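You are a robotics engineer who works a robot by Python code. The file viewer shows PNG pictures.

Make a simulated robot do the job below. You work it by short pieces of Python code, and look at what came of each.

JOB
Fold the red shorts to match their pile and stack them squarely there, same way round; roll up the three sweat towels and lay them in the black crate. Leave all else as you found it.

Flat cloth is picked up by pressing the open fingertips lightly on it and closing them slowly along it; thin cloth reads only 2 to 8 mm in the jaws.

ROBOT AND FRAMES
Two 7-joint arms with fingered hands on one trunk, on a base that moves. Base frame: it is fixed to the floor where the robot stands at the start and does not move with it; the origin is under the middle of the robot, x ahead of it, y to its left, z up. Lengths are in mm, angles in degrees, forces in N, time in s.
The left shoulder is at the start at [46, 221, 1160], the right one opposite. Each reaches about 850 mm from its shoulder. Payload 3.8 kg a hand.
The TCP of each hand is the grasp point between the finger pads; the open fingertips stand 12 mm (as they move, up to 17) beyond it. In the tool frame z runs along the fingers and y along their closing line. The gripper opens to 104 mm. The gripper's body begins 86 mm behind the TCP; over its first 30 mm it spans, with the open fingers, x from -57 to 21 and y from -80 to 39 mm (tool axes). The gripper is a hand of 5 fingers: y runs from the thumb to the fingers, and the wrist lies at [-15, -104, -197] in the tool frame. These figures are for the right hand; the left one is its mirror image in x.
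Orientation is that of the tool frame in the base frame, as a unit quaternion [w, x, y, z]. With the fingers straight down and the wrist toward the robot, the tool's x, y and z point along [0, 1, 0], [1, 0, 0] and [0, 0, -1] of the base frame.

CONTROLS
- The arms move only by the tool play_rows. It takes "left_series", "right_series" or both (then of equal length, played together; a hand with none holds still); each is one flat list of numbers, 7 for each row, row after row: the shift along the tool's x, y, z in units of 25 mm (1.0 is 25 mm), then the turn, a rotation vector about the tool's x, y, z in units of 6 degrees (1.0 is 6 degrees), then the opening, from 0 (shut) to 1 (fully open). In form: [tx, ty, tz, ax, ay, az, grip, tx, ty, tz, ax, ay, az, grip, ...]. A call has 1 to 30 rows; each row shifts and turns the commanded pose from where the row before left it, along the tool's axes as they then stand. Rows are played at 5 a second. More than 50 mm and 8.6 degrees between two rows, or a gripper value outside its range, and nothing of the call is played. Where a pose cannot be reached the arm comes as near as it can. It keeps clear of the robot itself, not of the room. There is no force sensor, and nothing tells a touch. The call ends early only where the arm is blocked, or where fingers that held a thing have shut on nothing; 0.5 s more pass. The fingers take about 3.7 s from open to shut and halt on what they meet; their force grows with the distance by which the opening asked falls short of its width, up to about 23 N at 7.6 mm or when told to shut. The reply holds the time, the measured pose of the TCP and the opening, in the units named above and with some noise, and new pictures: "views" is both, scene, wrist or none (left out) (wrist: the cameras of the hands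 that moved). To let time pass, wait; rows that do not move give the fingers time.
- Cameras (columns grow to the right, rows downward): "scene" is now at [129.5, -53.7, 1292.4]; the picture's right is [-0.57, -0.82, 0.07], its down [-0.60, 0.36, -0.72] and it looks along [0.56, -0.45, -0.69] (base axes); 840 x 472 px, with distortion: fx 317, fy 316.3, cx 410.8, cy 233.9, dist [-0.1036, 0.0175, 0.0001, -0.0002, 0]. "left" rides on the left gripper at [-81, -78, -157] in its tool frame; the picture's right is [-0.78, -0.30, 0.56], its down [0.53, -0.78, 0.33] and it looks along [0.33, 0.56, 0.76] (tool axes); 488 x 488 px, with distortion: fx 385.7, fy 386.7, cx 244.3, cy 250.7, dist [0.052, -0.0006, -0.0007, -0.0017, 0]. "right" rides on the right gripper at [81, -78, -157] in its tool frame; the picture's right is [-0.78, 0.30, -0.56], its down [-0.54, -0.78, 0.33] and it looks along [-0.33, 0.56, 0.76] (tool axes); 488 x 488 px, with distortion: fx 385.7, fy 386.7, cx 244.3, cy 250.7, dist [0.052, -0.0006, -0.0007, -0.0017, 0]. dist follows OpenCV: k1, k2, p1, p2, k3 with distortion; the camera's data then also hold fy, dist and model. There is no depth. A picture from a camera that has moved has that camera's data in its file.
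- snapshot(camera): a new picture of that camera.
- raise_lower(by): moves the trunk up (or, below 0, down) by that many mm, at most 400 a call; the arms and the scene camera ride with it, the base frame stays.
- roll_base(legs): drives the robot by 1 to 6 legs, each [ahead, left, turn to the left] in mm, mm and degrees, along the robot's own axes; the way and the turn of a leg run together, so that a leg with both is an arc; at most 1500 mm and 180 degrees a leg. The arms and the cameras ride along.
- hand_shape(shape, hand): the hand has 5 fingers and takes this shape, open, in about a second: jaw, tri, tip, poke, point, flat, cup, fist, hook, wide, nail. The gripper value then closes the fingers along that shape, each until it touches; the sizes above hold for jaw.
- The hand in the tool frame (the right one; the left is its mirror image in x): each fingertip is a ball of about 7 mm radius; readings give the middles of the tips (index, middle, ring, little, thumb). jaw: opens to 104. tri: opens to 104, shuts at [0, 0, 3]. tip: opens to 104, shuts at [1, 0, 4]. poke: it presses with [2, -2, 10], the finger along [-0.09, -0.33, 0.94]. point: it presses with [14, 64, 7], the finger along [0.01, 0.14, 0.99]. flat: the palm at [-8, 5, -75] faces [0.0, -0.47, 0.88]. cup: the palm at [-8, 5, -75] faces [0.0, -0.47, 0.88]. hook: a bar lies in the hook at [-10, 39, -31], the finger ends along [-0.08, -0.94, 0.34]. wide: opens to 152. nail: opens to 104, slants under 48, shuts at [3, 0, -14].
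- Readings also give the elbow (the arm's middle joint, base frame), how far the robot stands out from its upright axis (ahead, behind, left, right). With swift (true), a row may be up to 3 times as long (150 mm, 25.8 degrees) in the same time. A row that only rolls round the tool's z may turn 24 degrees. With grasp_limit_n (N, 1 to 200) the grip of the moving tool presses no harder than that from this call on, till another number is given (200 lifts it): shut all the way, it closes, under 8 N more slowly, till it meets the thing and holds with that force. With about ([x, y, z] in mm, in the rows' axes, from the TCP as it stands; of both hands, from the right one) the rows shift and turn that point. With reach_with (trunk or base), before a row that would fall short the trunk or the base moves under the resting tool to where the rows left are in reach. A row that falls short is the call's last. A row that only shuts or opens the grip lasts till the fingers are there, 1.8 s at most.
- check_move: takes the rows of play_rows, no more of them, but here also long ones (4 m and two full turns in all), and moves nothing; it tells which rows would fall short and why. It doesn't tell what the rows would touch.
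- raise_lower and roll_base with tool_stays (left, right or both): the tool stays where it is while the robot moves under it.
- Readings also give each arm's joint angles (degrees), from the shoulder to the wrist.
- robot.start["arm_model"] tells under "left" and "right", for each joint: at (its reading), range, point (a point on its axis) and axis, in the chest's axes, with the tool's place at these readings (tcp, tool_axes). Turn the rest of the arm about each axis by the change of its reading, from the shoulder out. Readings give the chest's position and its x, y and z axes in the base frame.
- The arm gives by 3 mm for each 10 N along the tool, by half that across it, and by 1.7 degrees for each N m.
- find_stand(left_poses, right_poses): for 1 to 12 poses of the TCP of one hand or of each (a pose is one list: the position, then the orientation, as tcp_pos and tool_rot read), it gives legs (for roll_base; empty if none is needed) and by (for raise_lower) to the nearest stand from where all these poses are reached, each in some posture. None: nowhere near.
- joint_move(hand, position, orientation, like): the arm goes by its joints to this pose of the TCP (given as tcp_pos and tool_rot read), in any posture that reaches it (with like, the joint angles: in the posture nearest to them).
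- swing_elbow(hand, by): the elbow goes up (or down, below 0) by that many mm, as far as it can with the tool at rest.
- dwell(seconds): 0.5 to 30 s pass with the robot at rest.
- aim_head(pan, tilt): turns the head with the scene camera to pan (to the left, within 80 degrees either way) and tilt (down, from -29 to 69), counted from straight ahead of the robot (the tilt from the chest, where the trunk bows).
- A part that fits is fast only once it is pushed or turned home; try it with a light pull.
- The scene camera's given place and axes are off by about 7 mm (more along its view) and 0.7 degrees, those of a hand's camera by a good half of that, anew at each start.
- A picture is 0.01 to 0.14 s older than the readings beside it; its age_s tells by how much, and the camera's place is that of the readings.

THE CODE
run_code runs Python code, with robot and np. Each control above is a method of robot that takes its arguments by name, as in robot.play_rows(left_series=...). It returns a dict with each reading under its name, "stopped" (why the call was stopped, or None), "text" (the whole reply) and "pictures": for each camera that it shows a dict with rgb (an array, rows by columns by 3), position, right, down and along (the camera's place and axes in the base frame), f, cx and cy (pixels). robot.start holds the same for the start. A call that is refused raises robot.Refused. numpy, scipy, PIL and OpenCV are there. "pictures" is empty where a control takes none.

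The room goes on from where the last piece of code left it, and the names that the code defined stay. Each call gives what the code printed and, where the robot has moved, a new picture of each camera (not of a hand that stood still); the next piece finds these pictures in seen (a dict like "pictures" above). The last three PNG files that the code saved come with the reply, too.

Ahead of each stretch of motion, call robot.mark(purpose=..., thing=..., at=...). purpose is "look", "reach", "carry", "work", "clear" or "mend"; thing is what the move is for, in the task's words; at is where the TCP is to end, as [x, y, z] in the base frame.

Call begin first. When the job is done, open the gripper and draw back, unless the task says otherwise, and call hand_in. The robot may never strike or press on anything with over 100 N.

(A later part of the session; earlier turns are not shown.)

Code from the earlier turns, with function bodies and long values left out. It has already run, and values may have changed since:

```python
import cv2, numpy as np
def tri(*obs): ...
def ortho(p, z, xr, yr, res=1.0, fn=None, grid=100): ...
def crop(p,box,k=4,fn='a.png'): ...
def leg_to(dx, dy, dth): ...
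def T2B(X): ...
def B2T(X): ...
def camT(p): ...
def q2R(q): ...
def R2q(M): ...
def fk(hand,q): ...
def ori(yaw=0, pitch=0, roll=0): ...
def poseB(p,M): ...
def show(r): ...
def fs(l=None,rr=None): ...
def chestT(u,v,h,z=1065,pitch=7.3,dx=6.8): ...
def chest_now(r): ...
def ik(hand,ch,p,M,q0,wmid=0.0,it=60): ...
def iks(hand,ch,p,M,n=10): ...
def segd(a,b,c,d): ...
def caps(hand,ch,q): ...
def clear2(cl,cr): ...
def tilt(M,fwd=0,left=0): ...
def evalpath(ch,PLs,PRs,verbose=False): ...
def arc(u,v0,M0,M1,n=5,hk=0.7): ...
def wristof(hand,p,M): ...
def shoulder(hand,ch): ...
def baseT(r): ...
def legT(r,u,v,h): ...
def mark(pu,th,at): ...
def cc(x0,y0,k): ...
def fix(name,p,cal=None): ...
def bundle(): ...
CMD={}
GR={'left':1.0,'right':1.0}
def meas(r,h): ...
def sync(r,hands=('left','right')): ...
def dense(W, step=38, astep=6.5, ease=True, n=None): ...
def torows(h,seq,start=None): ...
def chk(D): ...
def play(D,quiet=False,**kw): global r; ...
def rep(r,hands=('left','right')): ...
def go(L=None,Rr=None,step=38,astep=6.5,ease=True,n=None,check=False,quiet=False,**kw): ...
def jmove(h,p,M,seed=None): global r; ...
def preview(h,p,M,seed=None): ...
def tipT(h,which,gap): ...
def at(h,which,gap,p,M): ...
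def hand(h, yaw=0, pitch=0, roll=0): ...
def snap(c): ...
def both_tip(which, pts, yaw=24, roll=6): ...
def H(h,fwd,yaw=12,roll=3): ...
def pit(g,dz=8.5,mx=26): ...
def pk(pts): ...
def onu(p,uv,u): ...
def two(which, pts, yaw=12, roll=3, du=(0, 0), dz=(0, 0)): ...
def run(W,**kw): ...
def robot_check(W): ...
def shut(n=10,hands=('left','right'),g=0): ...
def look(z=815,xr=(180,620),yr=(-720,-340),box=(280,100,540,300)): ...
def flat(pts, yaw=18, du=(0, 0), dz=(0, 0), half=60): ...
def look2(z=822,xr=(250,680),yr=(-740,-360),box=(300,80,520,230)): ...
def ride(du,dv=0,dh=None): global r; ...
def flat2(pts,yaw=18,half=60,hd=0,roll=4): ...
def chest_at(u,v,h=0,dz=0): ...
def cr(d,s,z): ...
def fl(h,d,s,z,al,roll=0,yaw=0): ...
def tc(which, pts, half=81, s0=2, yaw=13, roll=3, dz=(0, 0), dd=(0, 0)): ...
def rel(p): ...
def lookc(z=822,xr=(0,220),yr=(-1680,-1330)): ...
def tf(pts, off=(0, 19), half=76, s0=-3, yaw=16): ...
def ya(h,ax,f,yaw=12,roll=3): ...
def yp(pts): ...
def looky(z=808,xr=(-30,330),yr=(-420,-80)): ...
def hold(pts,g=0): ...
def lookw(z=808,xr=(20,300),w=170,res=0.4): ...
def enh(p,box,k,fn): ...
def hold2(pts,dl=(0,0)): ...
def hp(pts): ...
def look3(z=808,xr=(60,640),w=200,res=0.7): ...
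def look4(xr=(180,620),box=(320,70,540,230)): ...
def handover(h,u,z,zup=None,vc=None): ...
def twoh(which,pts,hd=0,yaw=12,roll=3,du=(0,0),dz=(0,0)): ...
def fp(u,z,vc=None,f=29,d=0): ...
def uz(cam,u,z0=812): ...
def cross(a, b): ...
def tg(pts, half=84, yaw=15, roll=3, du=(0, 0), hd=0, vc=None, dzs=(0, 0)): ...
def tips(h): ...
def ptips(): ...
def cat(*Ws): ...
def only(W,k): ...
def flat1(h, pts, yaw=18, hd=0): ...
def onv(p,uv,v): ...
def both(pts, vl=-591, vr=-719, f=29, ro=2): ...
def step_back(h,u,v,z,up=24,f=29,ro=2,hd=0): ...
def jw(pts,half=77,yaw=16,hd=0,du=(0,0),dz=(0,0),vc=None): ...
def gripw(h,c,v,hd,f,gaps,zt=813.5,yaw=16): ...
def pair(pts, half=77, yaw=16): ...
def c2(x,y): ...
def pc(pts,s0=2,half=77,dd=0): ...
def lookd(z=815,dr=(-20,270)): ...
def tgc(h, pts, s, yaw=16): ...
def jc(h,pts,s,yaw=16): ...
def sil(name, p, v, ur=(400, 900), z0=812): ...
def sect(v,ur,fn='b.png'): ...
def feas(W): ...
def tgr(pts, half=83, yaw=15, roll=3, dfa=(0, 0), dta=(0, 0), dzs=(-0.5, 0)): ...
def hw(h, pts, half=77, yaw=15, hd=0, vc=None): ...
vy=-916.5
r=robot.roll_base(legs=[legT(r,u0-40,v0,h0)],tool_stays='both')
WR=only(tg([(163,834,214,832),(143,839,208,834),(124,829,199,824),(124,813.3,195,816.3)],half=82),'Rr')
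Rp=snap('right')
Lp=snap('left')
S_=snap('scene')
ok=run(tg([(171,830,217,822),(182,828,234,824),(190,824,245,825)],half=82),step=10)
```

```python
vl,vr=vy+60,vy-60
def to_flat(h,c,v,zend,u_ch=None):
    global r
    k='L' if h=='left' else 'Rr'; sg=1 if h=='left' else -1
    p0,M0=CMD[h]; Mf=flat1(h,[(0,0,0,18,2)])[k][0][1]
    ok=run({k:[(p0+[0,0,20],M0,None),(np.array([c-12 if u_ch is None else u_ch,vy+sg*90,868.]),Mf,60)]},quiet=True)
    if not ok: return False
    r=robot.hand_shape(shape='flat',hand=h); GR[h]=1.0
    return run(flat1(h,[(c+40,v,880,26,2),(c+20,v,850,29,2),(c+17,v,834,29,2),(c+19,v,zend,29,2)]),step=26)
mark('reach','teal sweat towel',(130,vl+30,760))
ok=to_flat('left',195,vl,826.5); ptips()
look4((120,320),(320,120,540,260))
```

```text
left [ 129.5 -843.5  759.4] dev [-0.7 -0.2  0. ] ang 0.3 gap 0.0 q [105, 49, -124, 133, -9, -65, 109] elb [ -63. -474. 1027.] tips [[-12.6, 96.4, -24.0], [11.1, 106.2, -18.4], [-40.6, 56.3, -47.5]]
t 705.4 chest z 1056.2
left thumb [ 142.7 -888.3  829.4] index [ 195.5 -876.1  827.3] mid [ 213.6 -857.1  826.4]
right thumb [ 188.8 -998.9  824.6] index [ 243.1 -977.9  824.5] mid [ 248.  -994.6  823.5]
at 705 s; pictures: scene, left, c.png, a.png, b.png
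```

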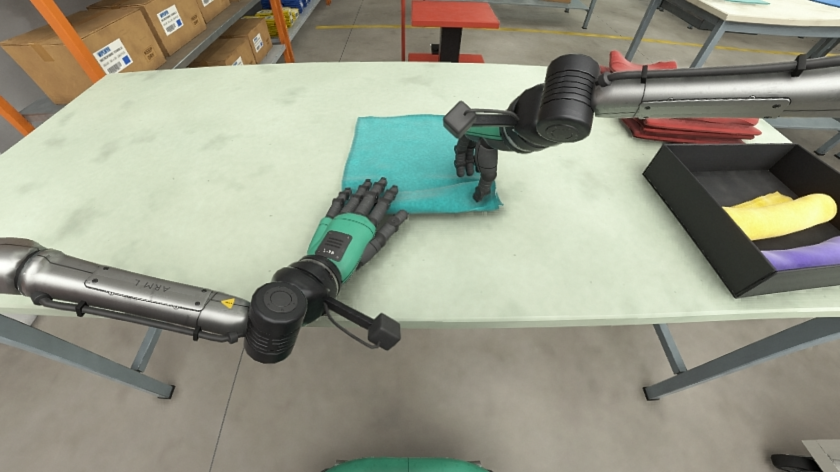

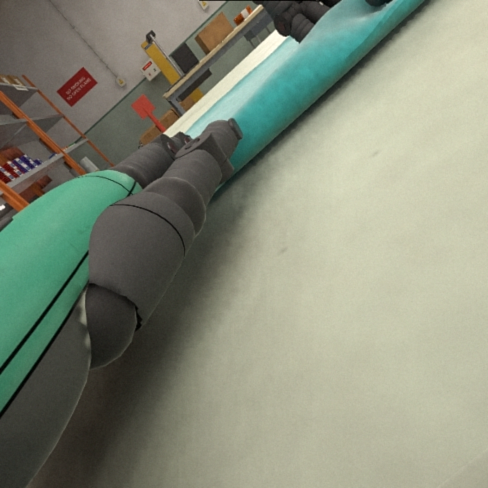

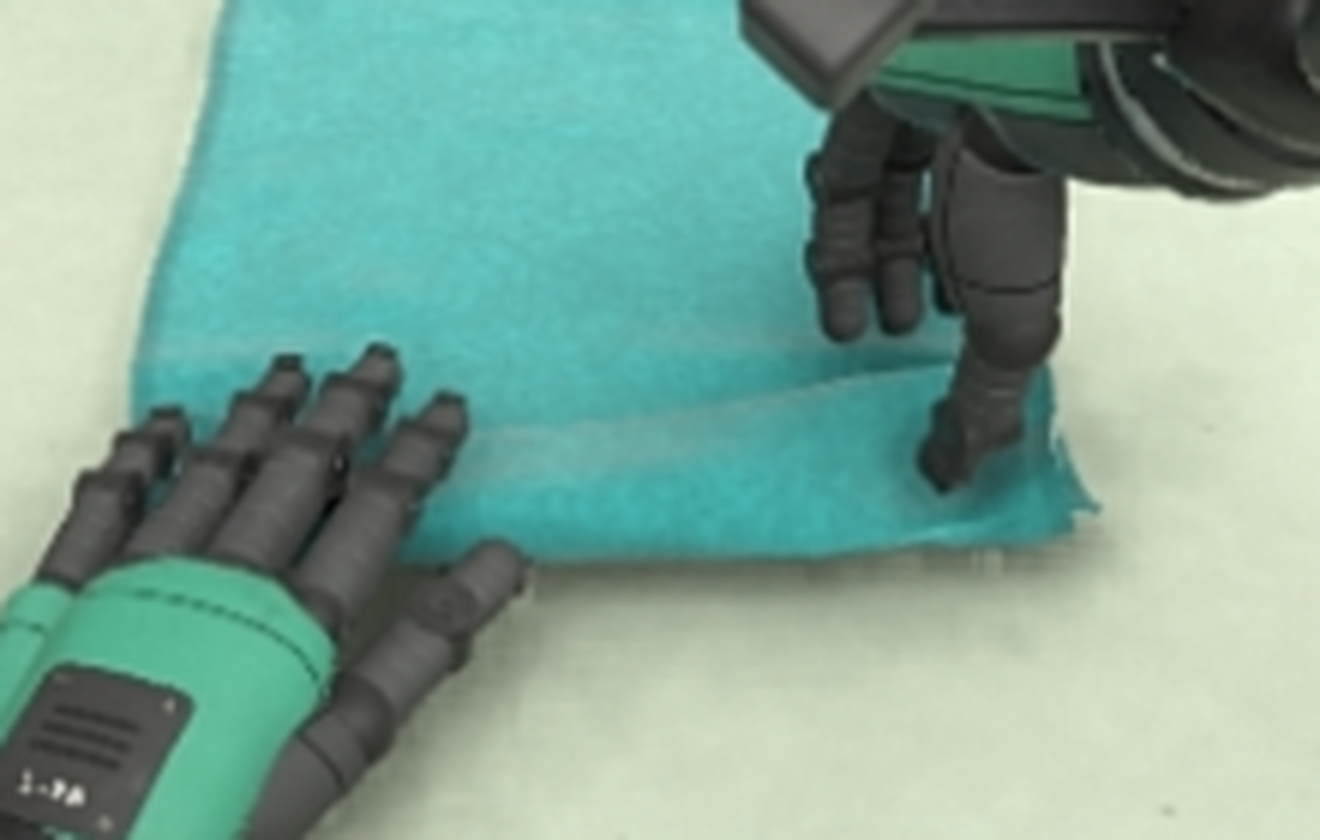

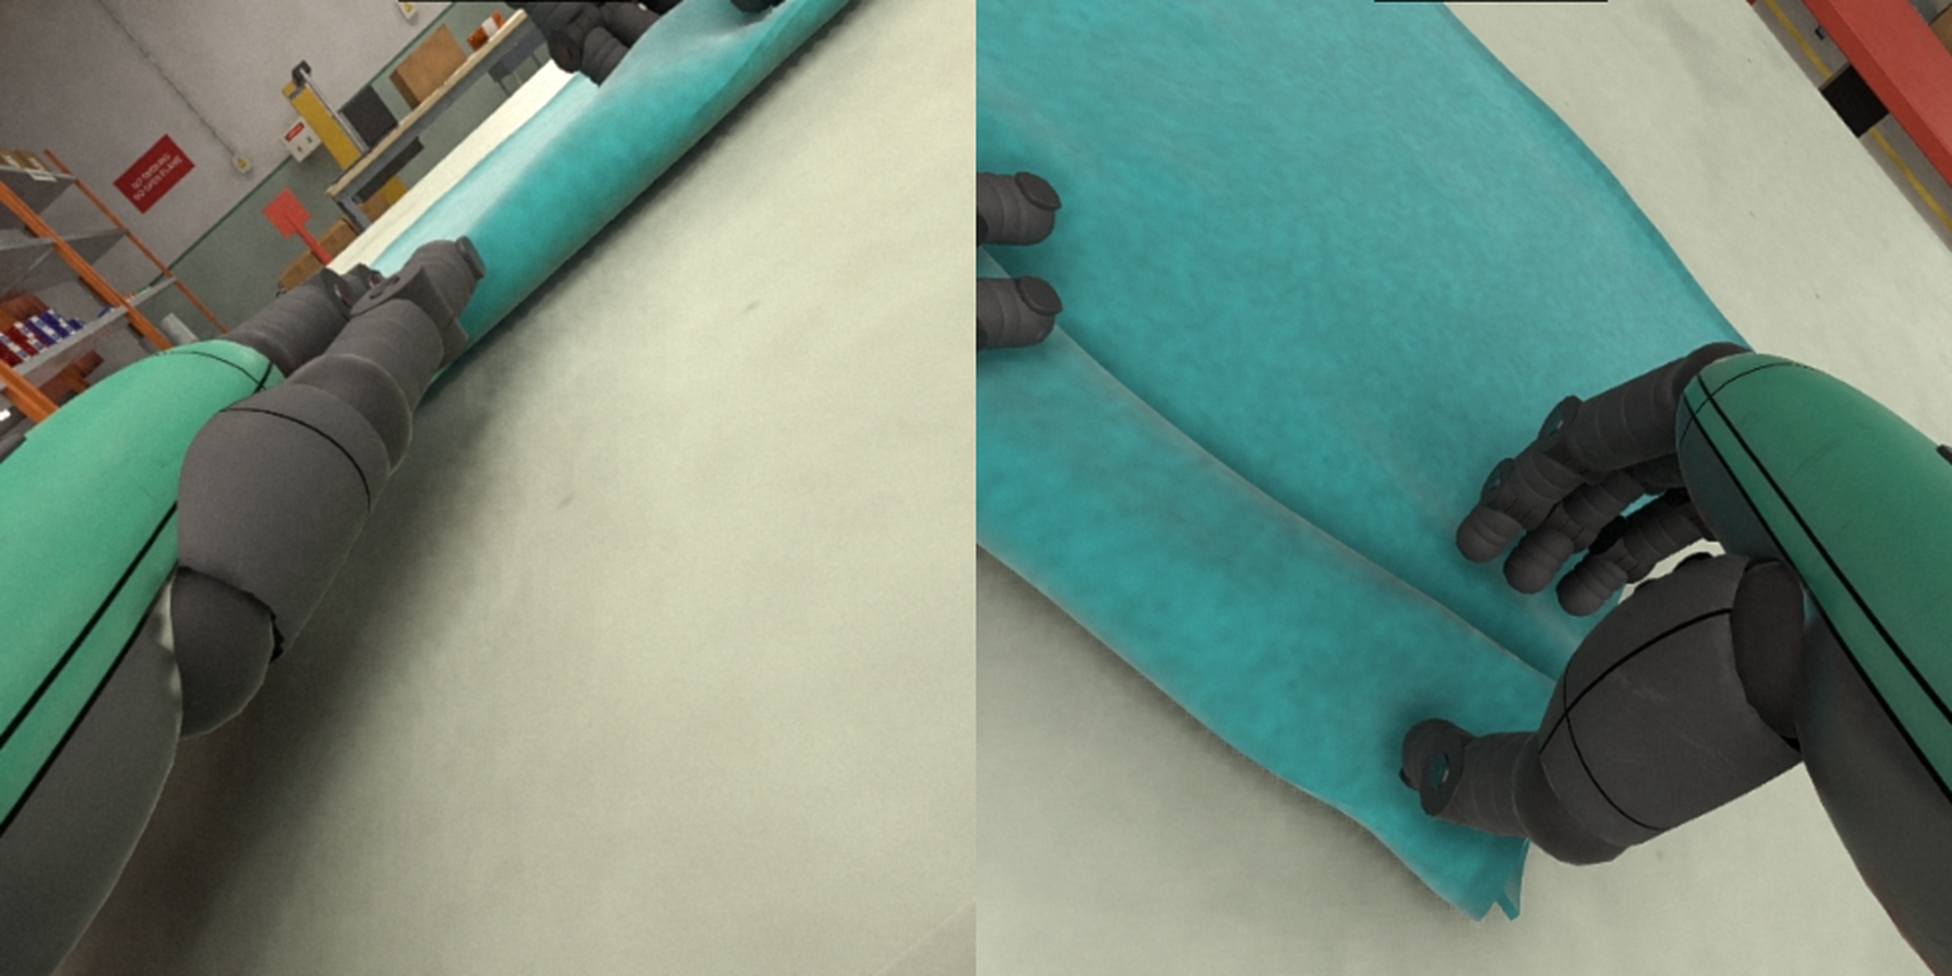

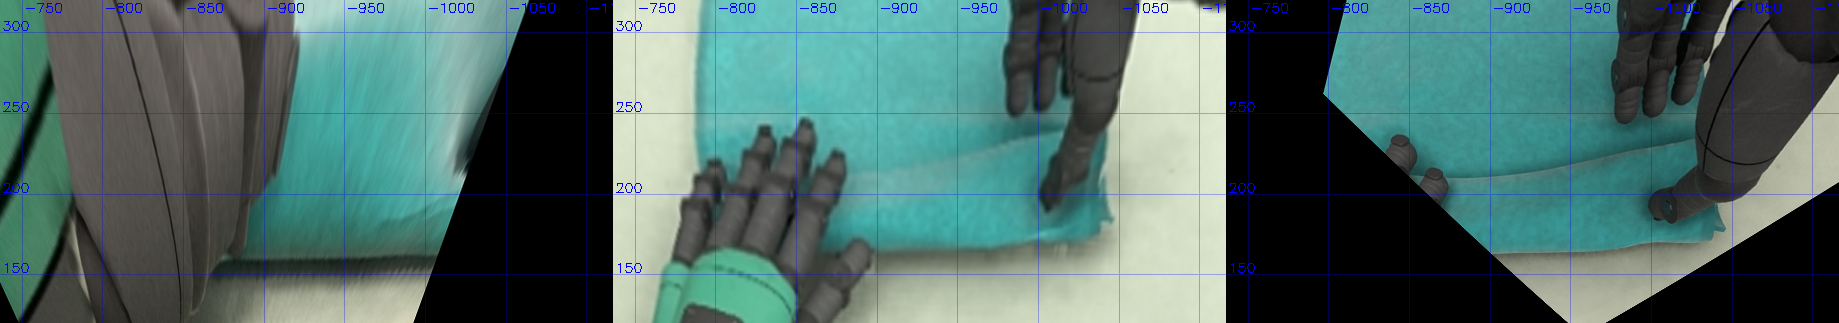

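```python
mark('reach','teal sweat towel',(128,vr-14,760))
ok=to_flat('right',193,vr,826.5); ptips()
look4((120,470),(320,90,540,260))
```

```text
right [ 128.3 -989.5  758.7] dev [ 0.   0.1 -0.7] ang 0.1 gap 96.1 q [103, 58, -123, 135, -13, -57, 105] elb [ -113. -1353.  1023.] tips [[11.8, 96.0, -24.1], [-11.2, 105.4, -19.3], [41.2, 57.5, -47.2]]
t 709.8 chest z 1056.5
left thumb [ 143.3 -887.9  829.1] index [ 196.1 -875.7  826.9] mid [ 214.2 -856.6  825.9]
right thumb [ 142.4 -944.1  829.2] index [ 194.2 -958.1  826.6] mid [ 211.3 -976.7  826.1]
at 710 s; pictures: scene, right, c.png, a.png, b.png
```

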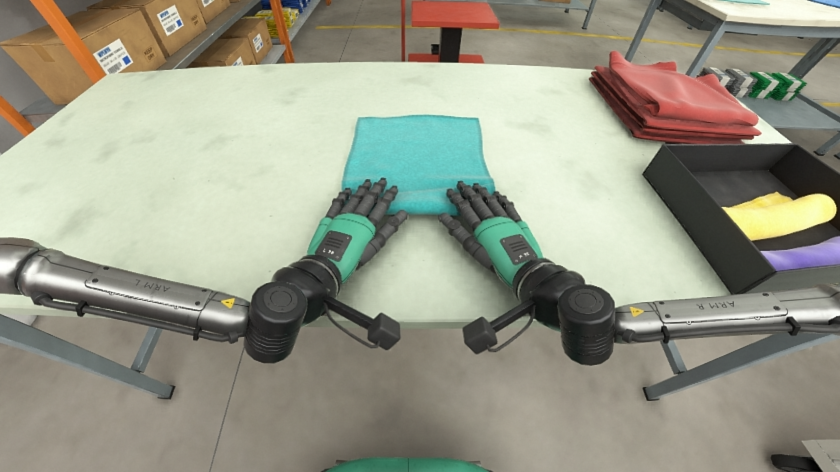

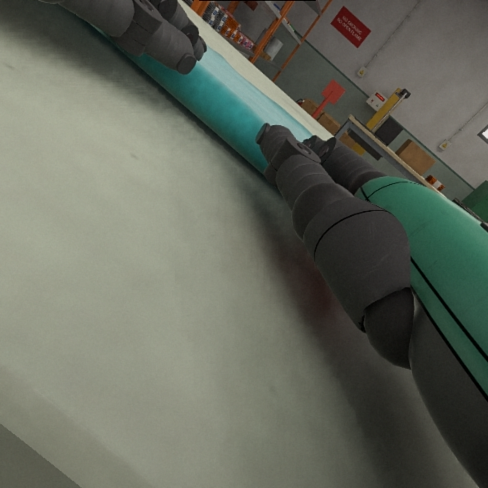

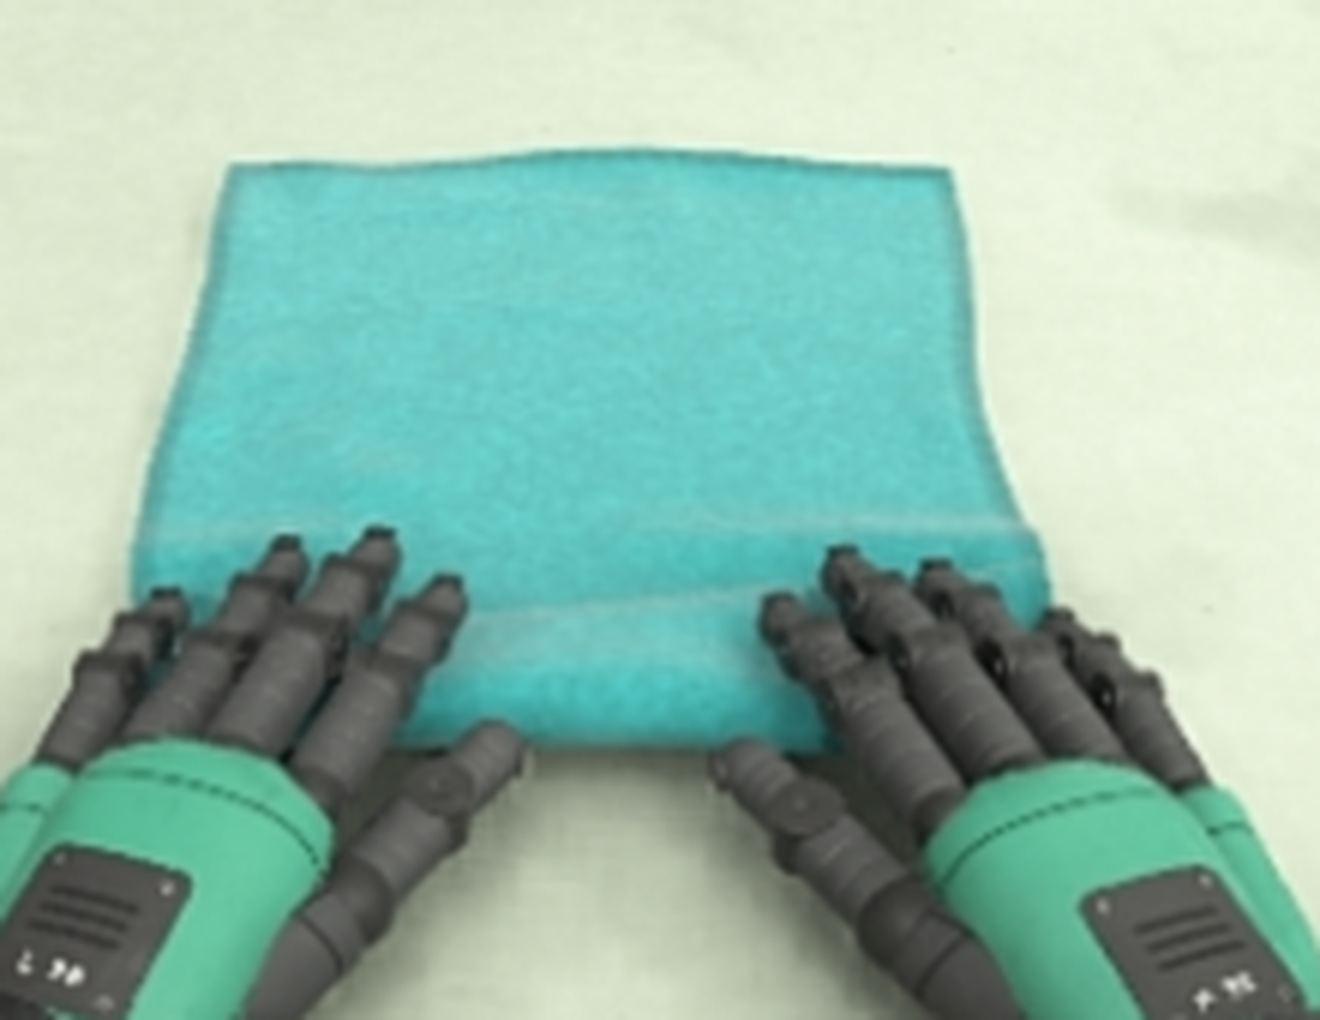

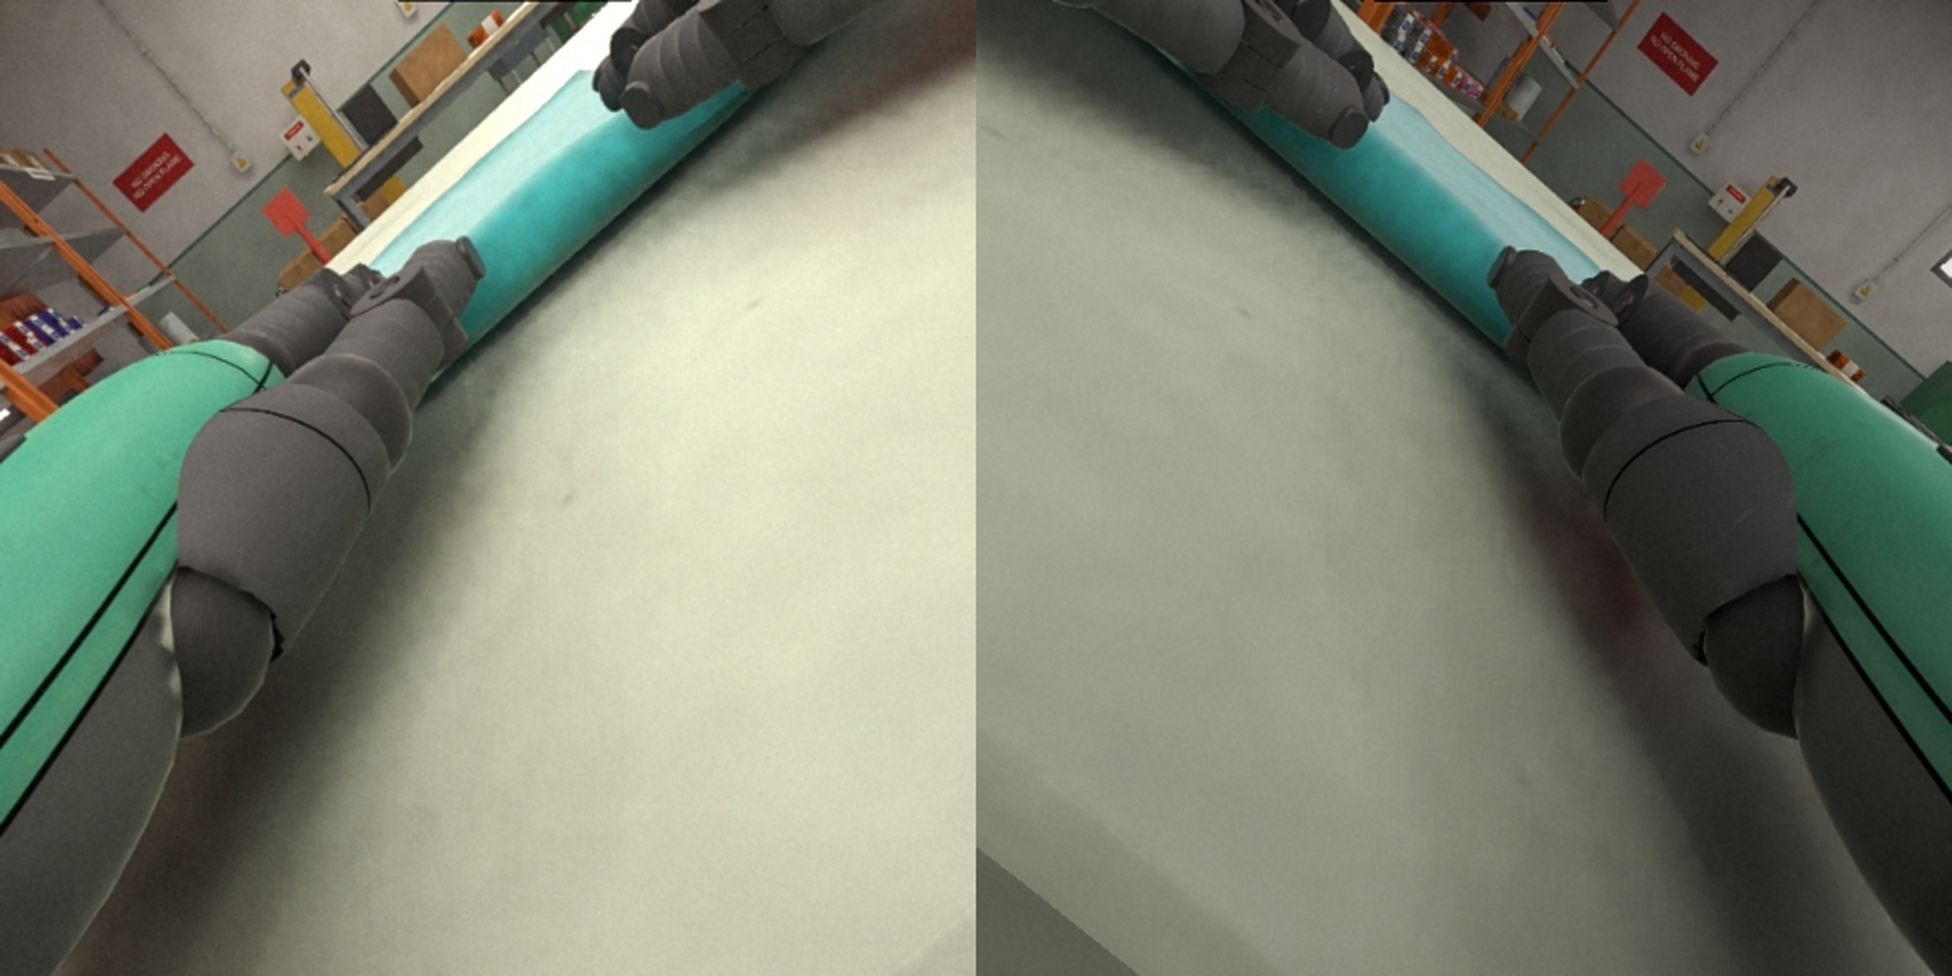

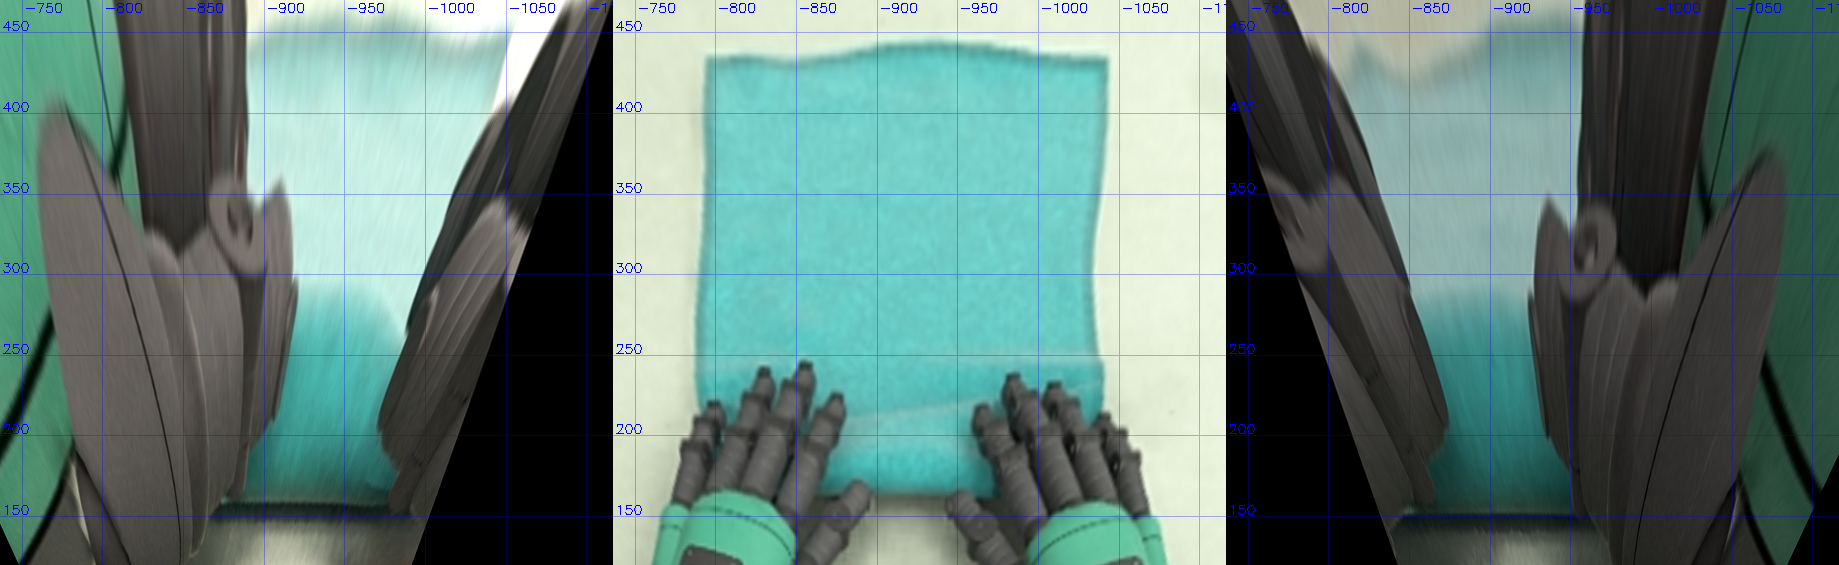

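```python
mark('work','teal sweat towel',(212,vy,760))
ok=run(both([(230,227,825.3,825.3),(265,261,825.3,825.3),(297,292,826,826)],vl,vr),step=16); ptips()
look4((120,470),(320,90,540,260))
```

```text
left [ 213.4 -842.9  758.3] dev [ 0.1  0.4 -0.6] ang 0.4 gap 0.0 q [107, 44, -121, 118, -3, -53, 108] elb [ -47. -492. 1036.] tips [[-12.6, 96.4, -24.0], [11.1, 106.2, -18.4], [-40.2, 57.0, -47.2]]
right [ 208.2 -989.4  758.7] dev [ 0.   0.3 -0.2] ang 0.1 gap 96.1 q [106, 52, -121, 120, -6, -47, 106] elb [  -86. -1332.  1032.] tips [[12.9, 96.1, -24.8], [-11.2, 105.4, -19.3], [41.2, 57.5, -47.2]]
t 711.6 chest z 1055.9
left thumb [ 227.6 -887.6  828.3] index [ 279.5 -875.6  826. ] mid [ 297.6 -856.6  825.1]
right thumb [ 222.4 -944.1  829.3] index [ 273.6 -957.2  827.4] mid [ 291.3 -976.7  826.2]
at 712 s; pictures: scene, right, left, c.png, a.png, b.png
```

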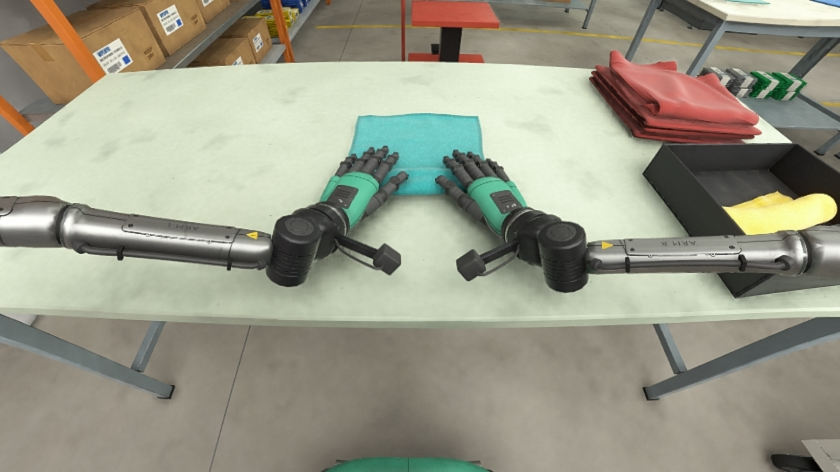

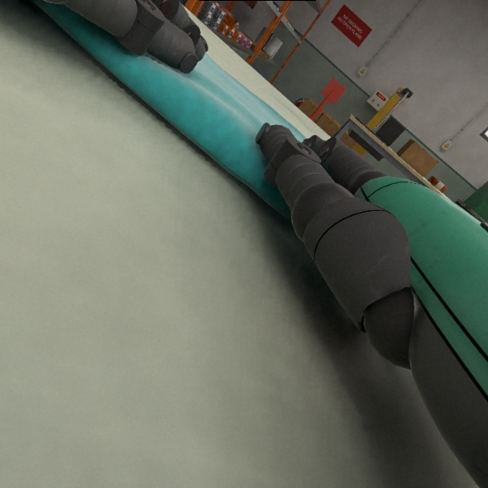

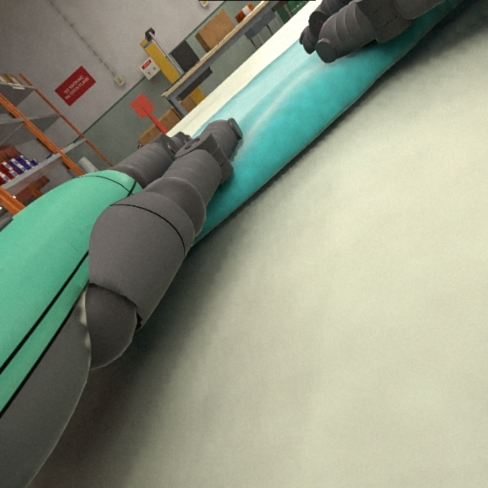

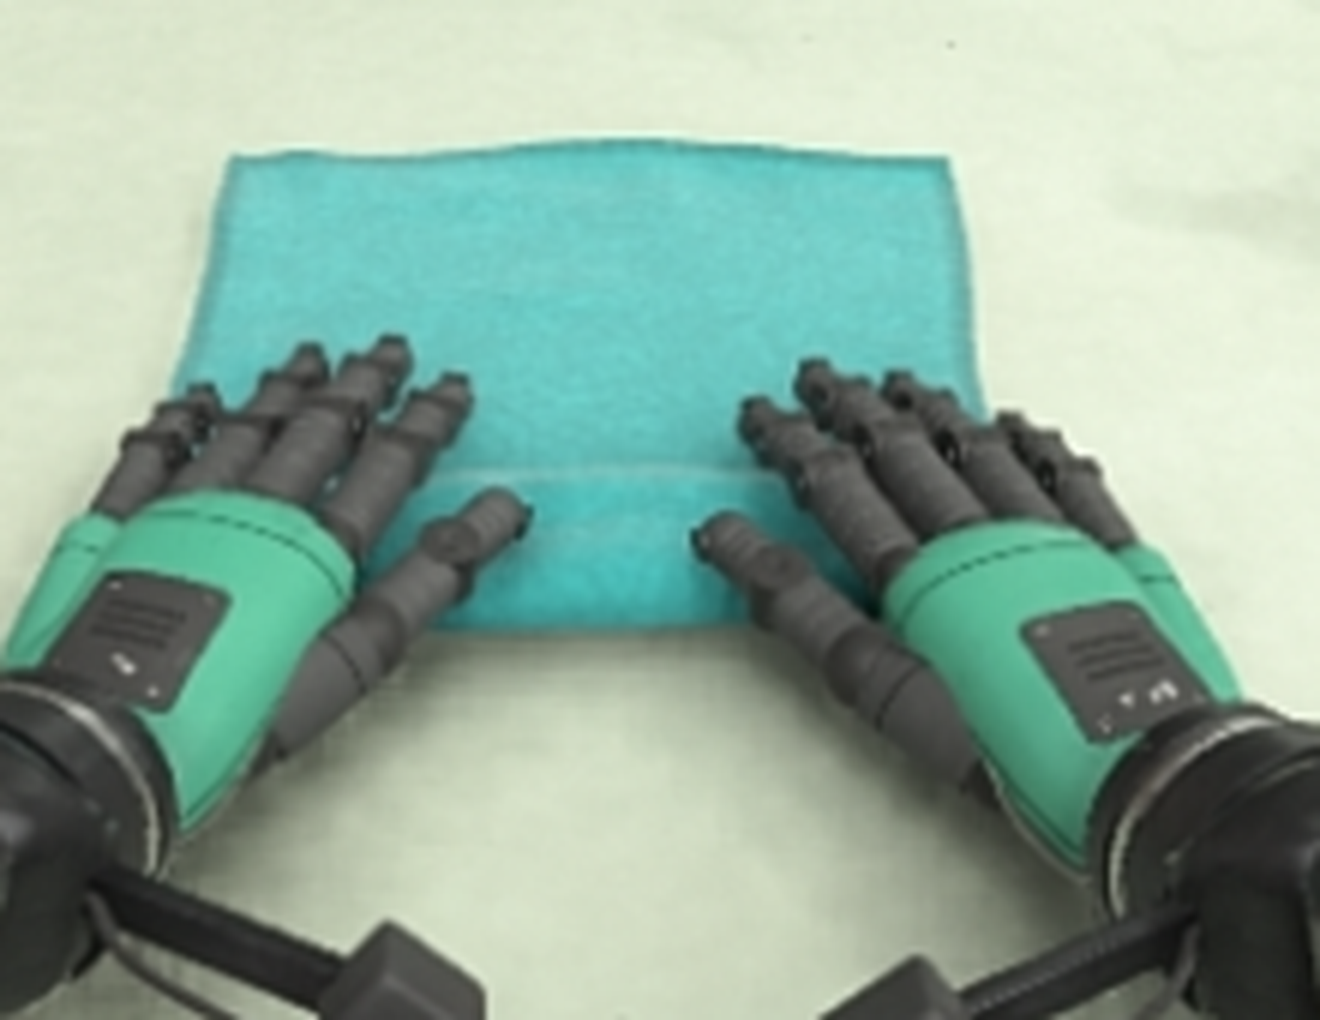

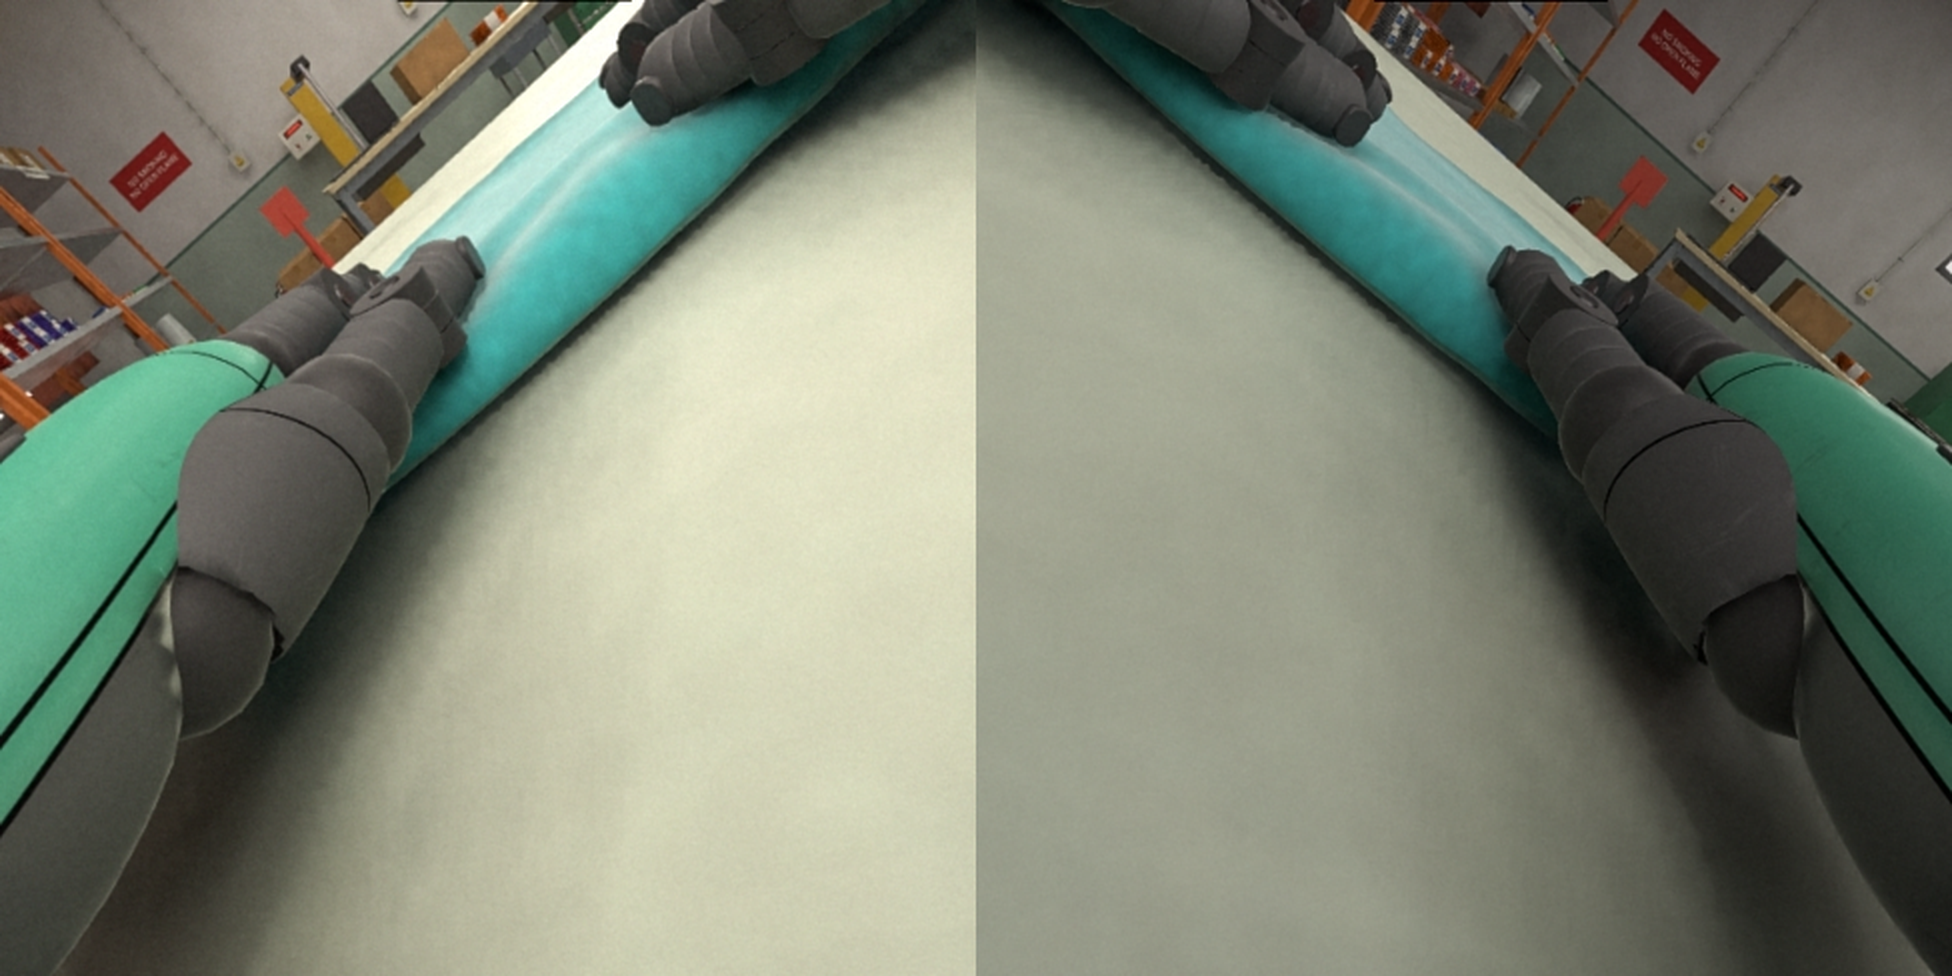

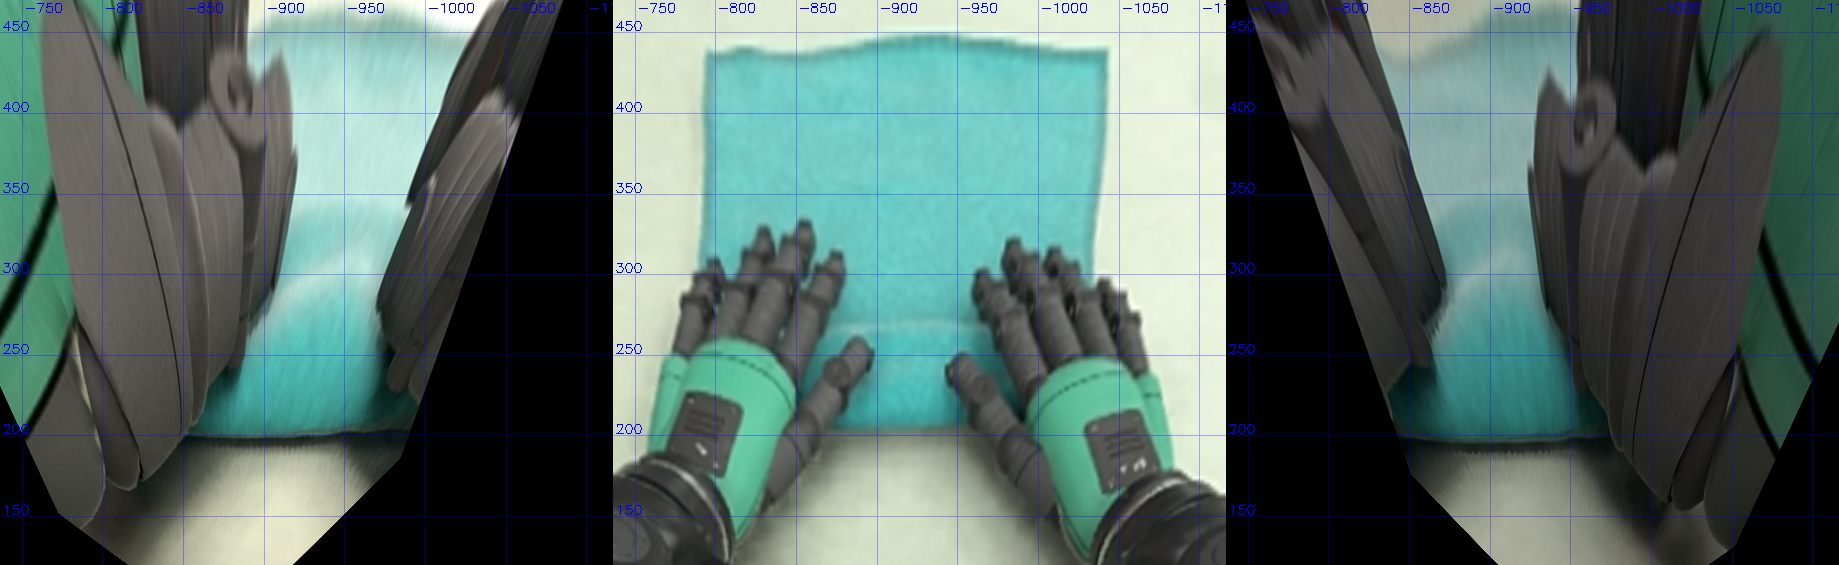

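```python
mark('work','teal sweat towel',(165,vy,762))
ok=step_back('left',249,vl,828,up=26)
if ok: ok=step_back('right',249,vr,828,up=26)
look4((120,470),(320,90,540,260)); ptips()
```

```text
left thumb [ 179.4 -887.8  830.6] index [ 231.4 -875.7  828.3] mid [ 249.4 -856.7  827.4]
right thumb [ 177.6 -944.5  829.8] index [ 230.1 -957.3  828.9] mid [ 247.8 -976.9  827.7]
at 714 s; pictures: scene, right, left, c.png, a.png, b.png
```

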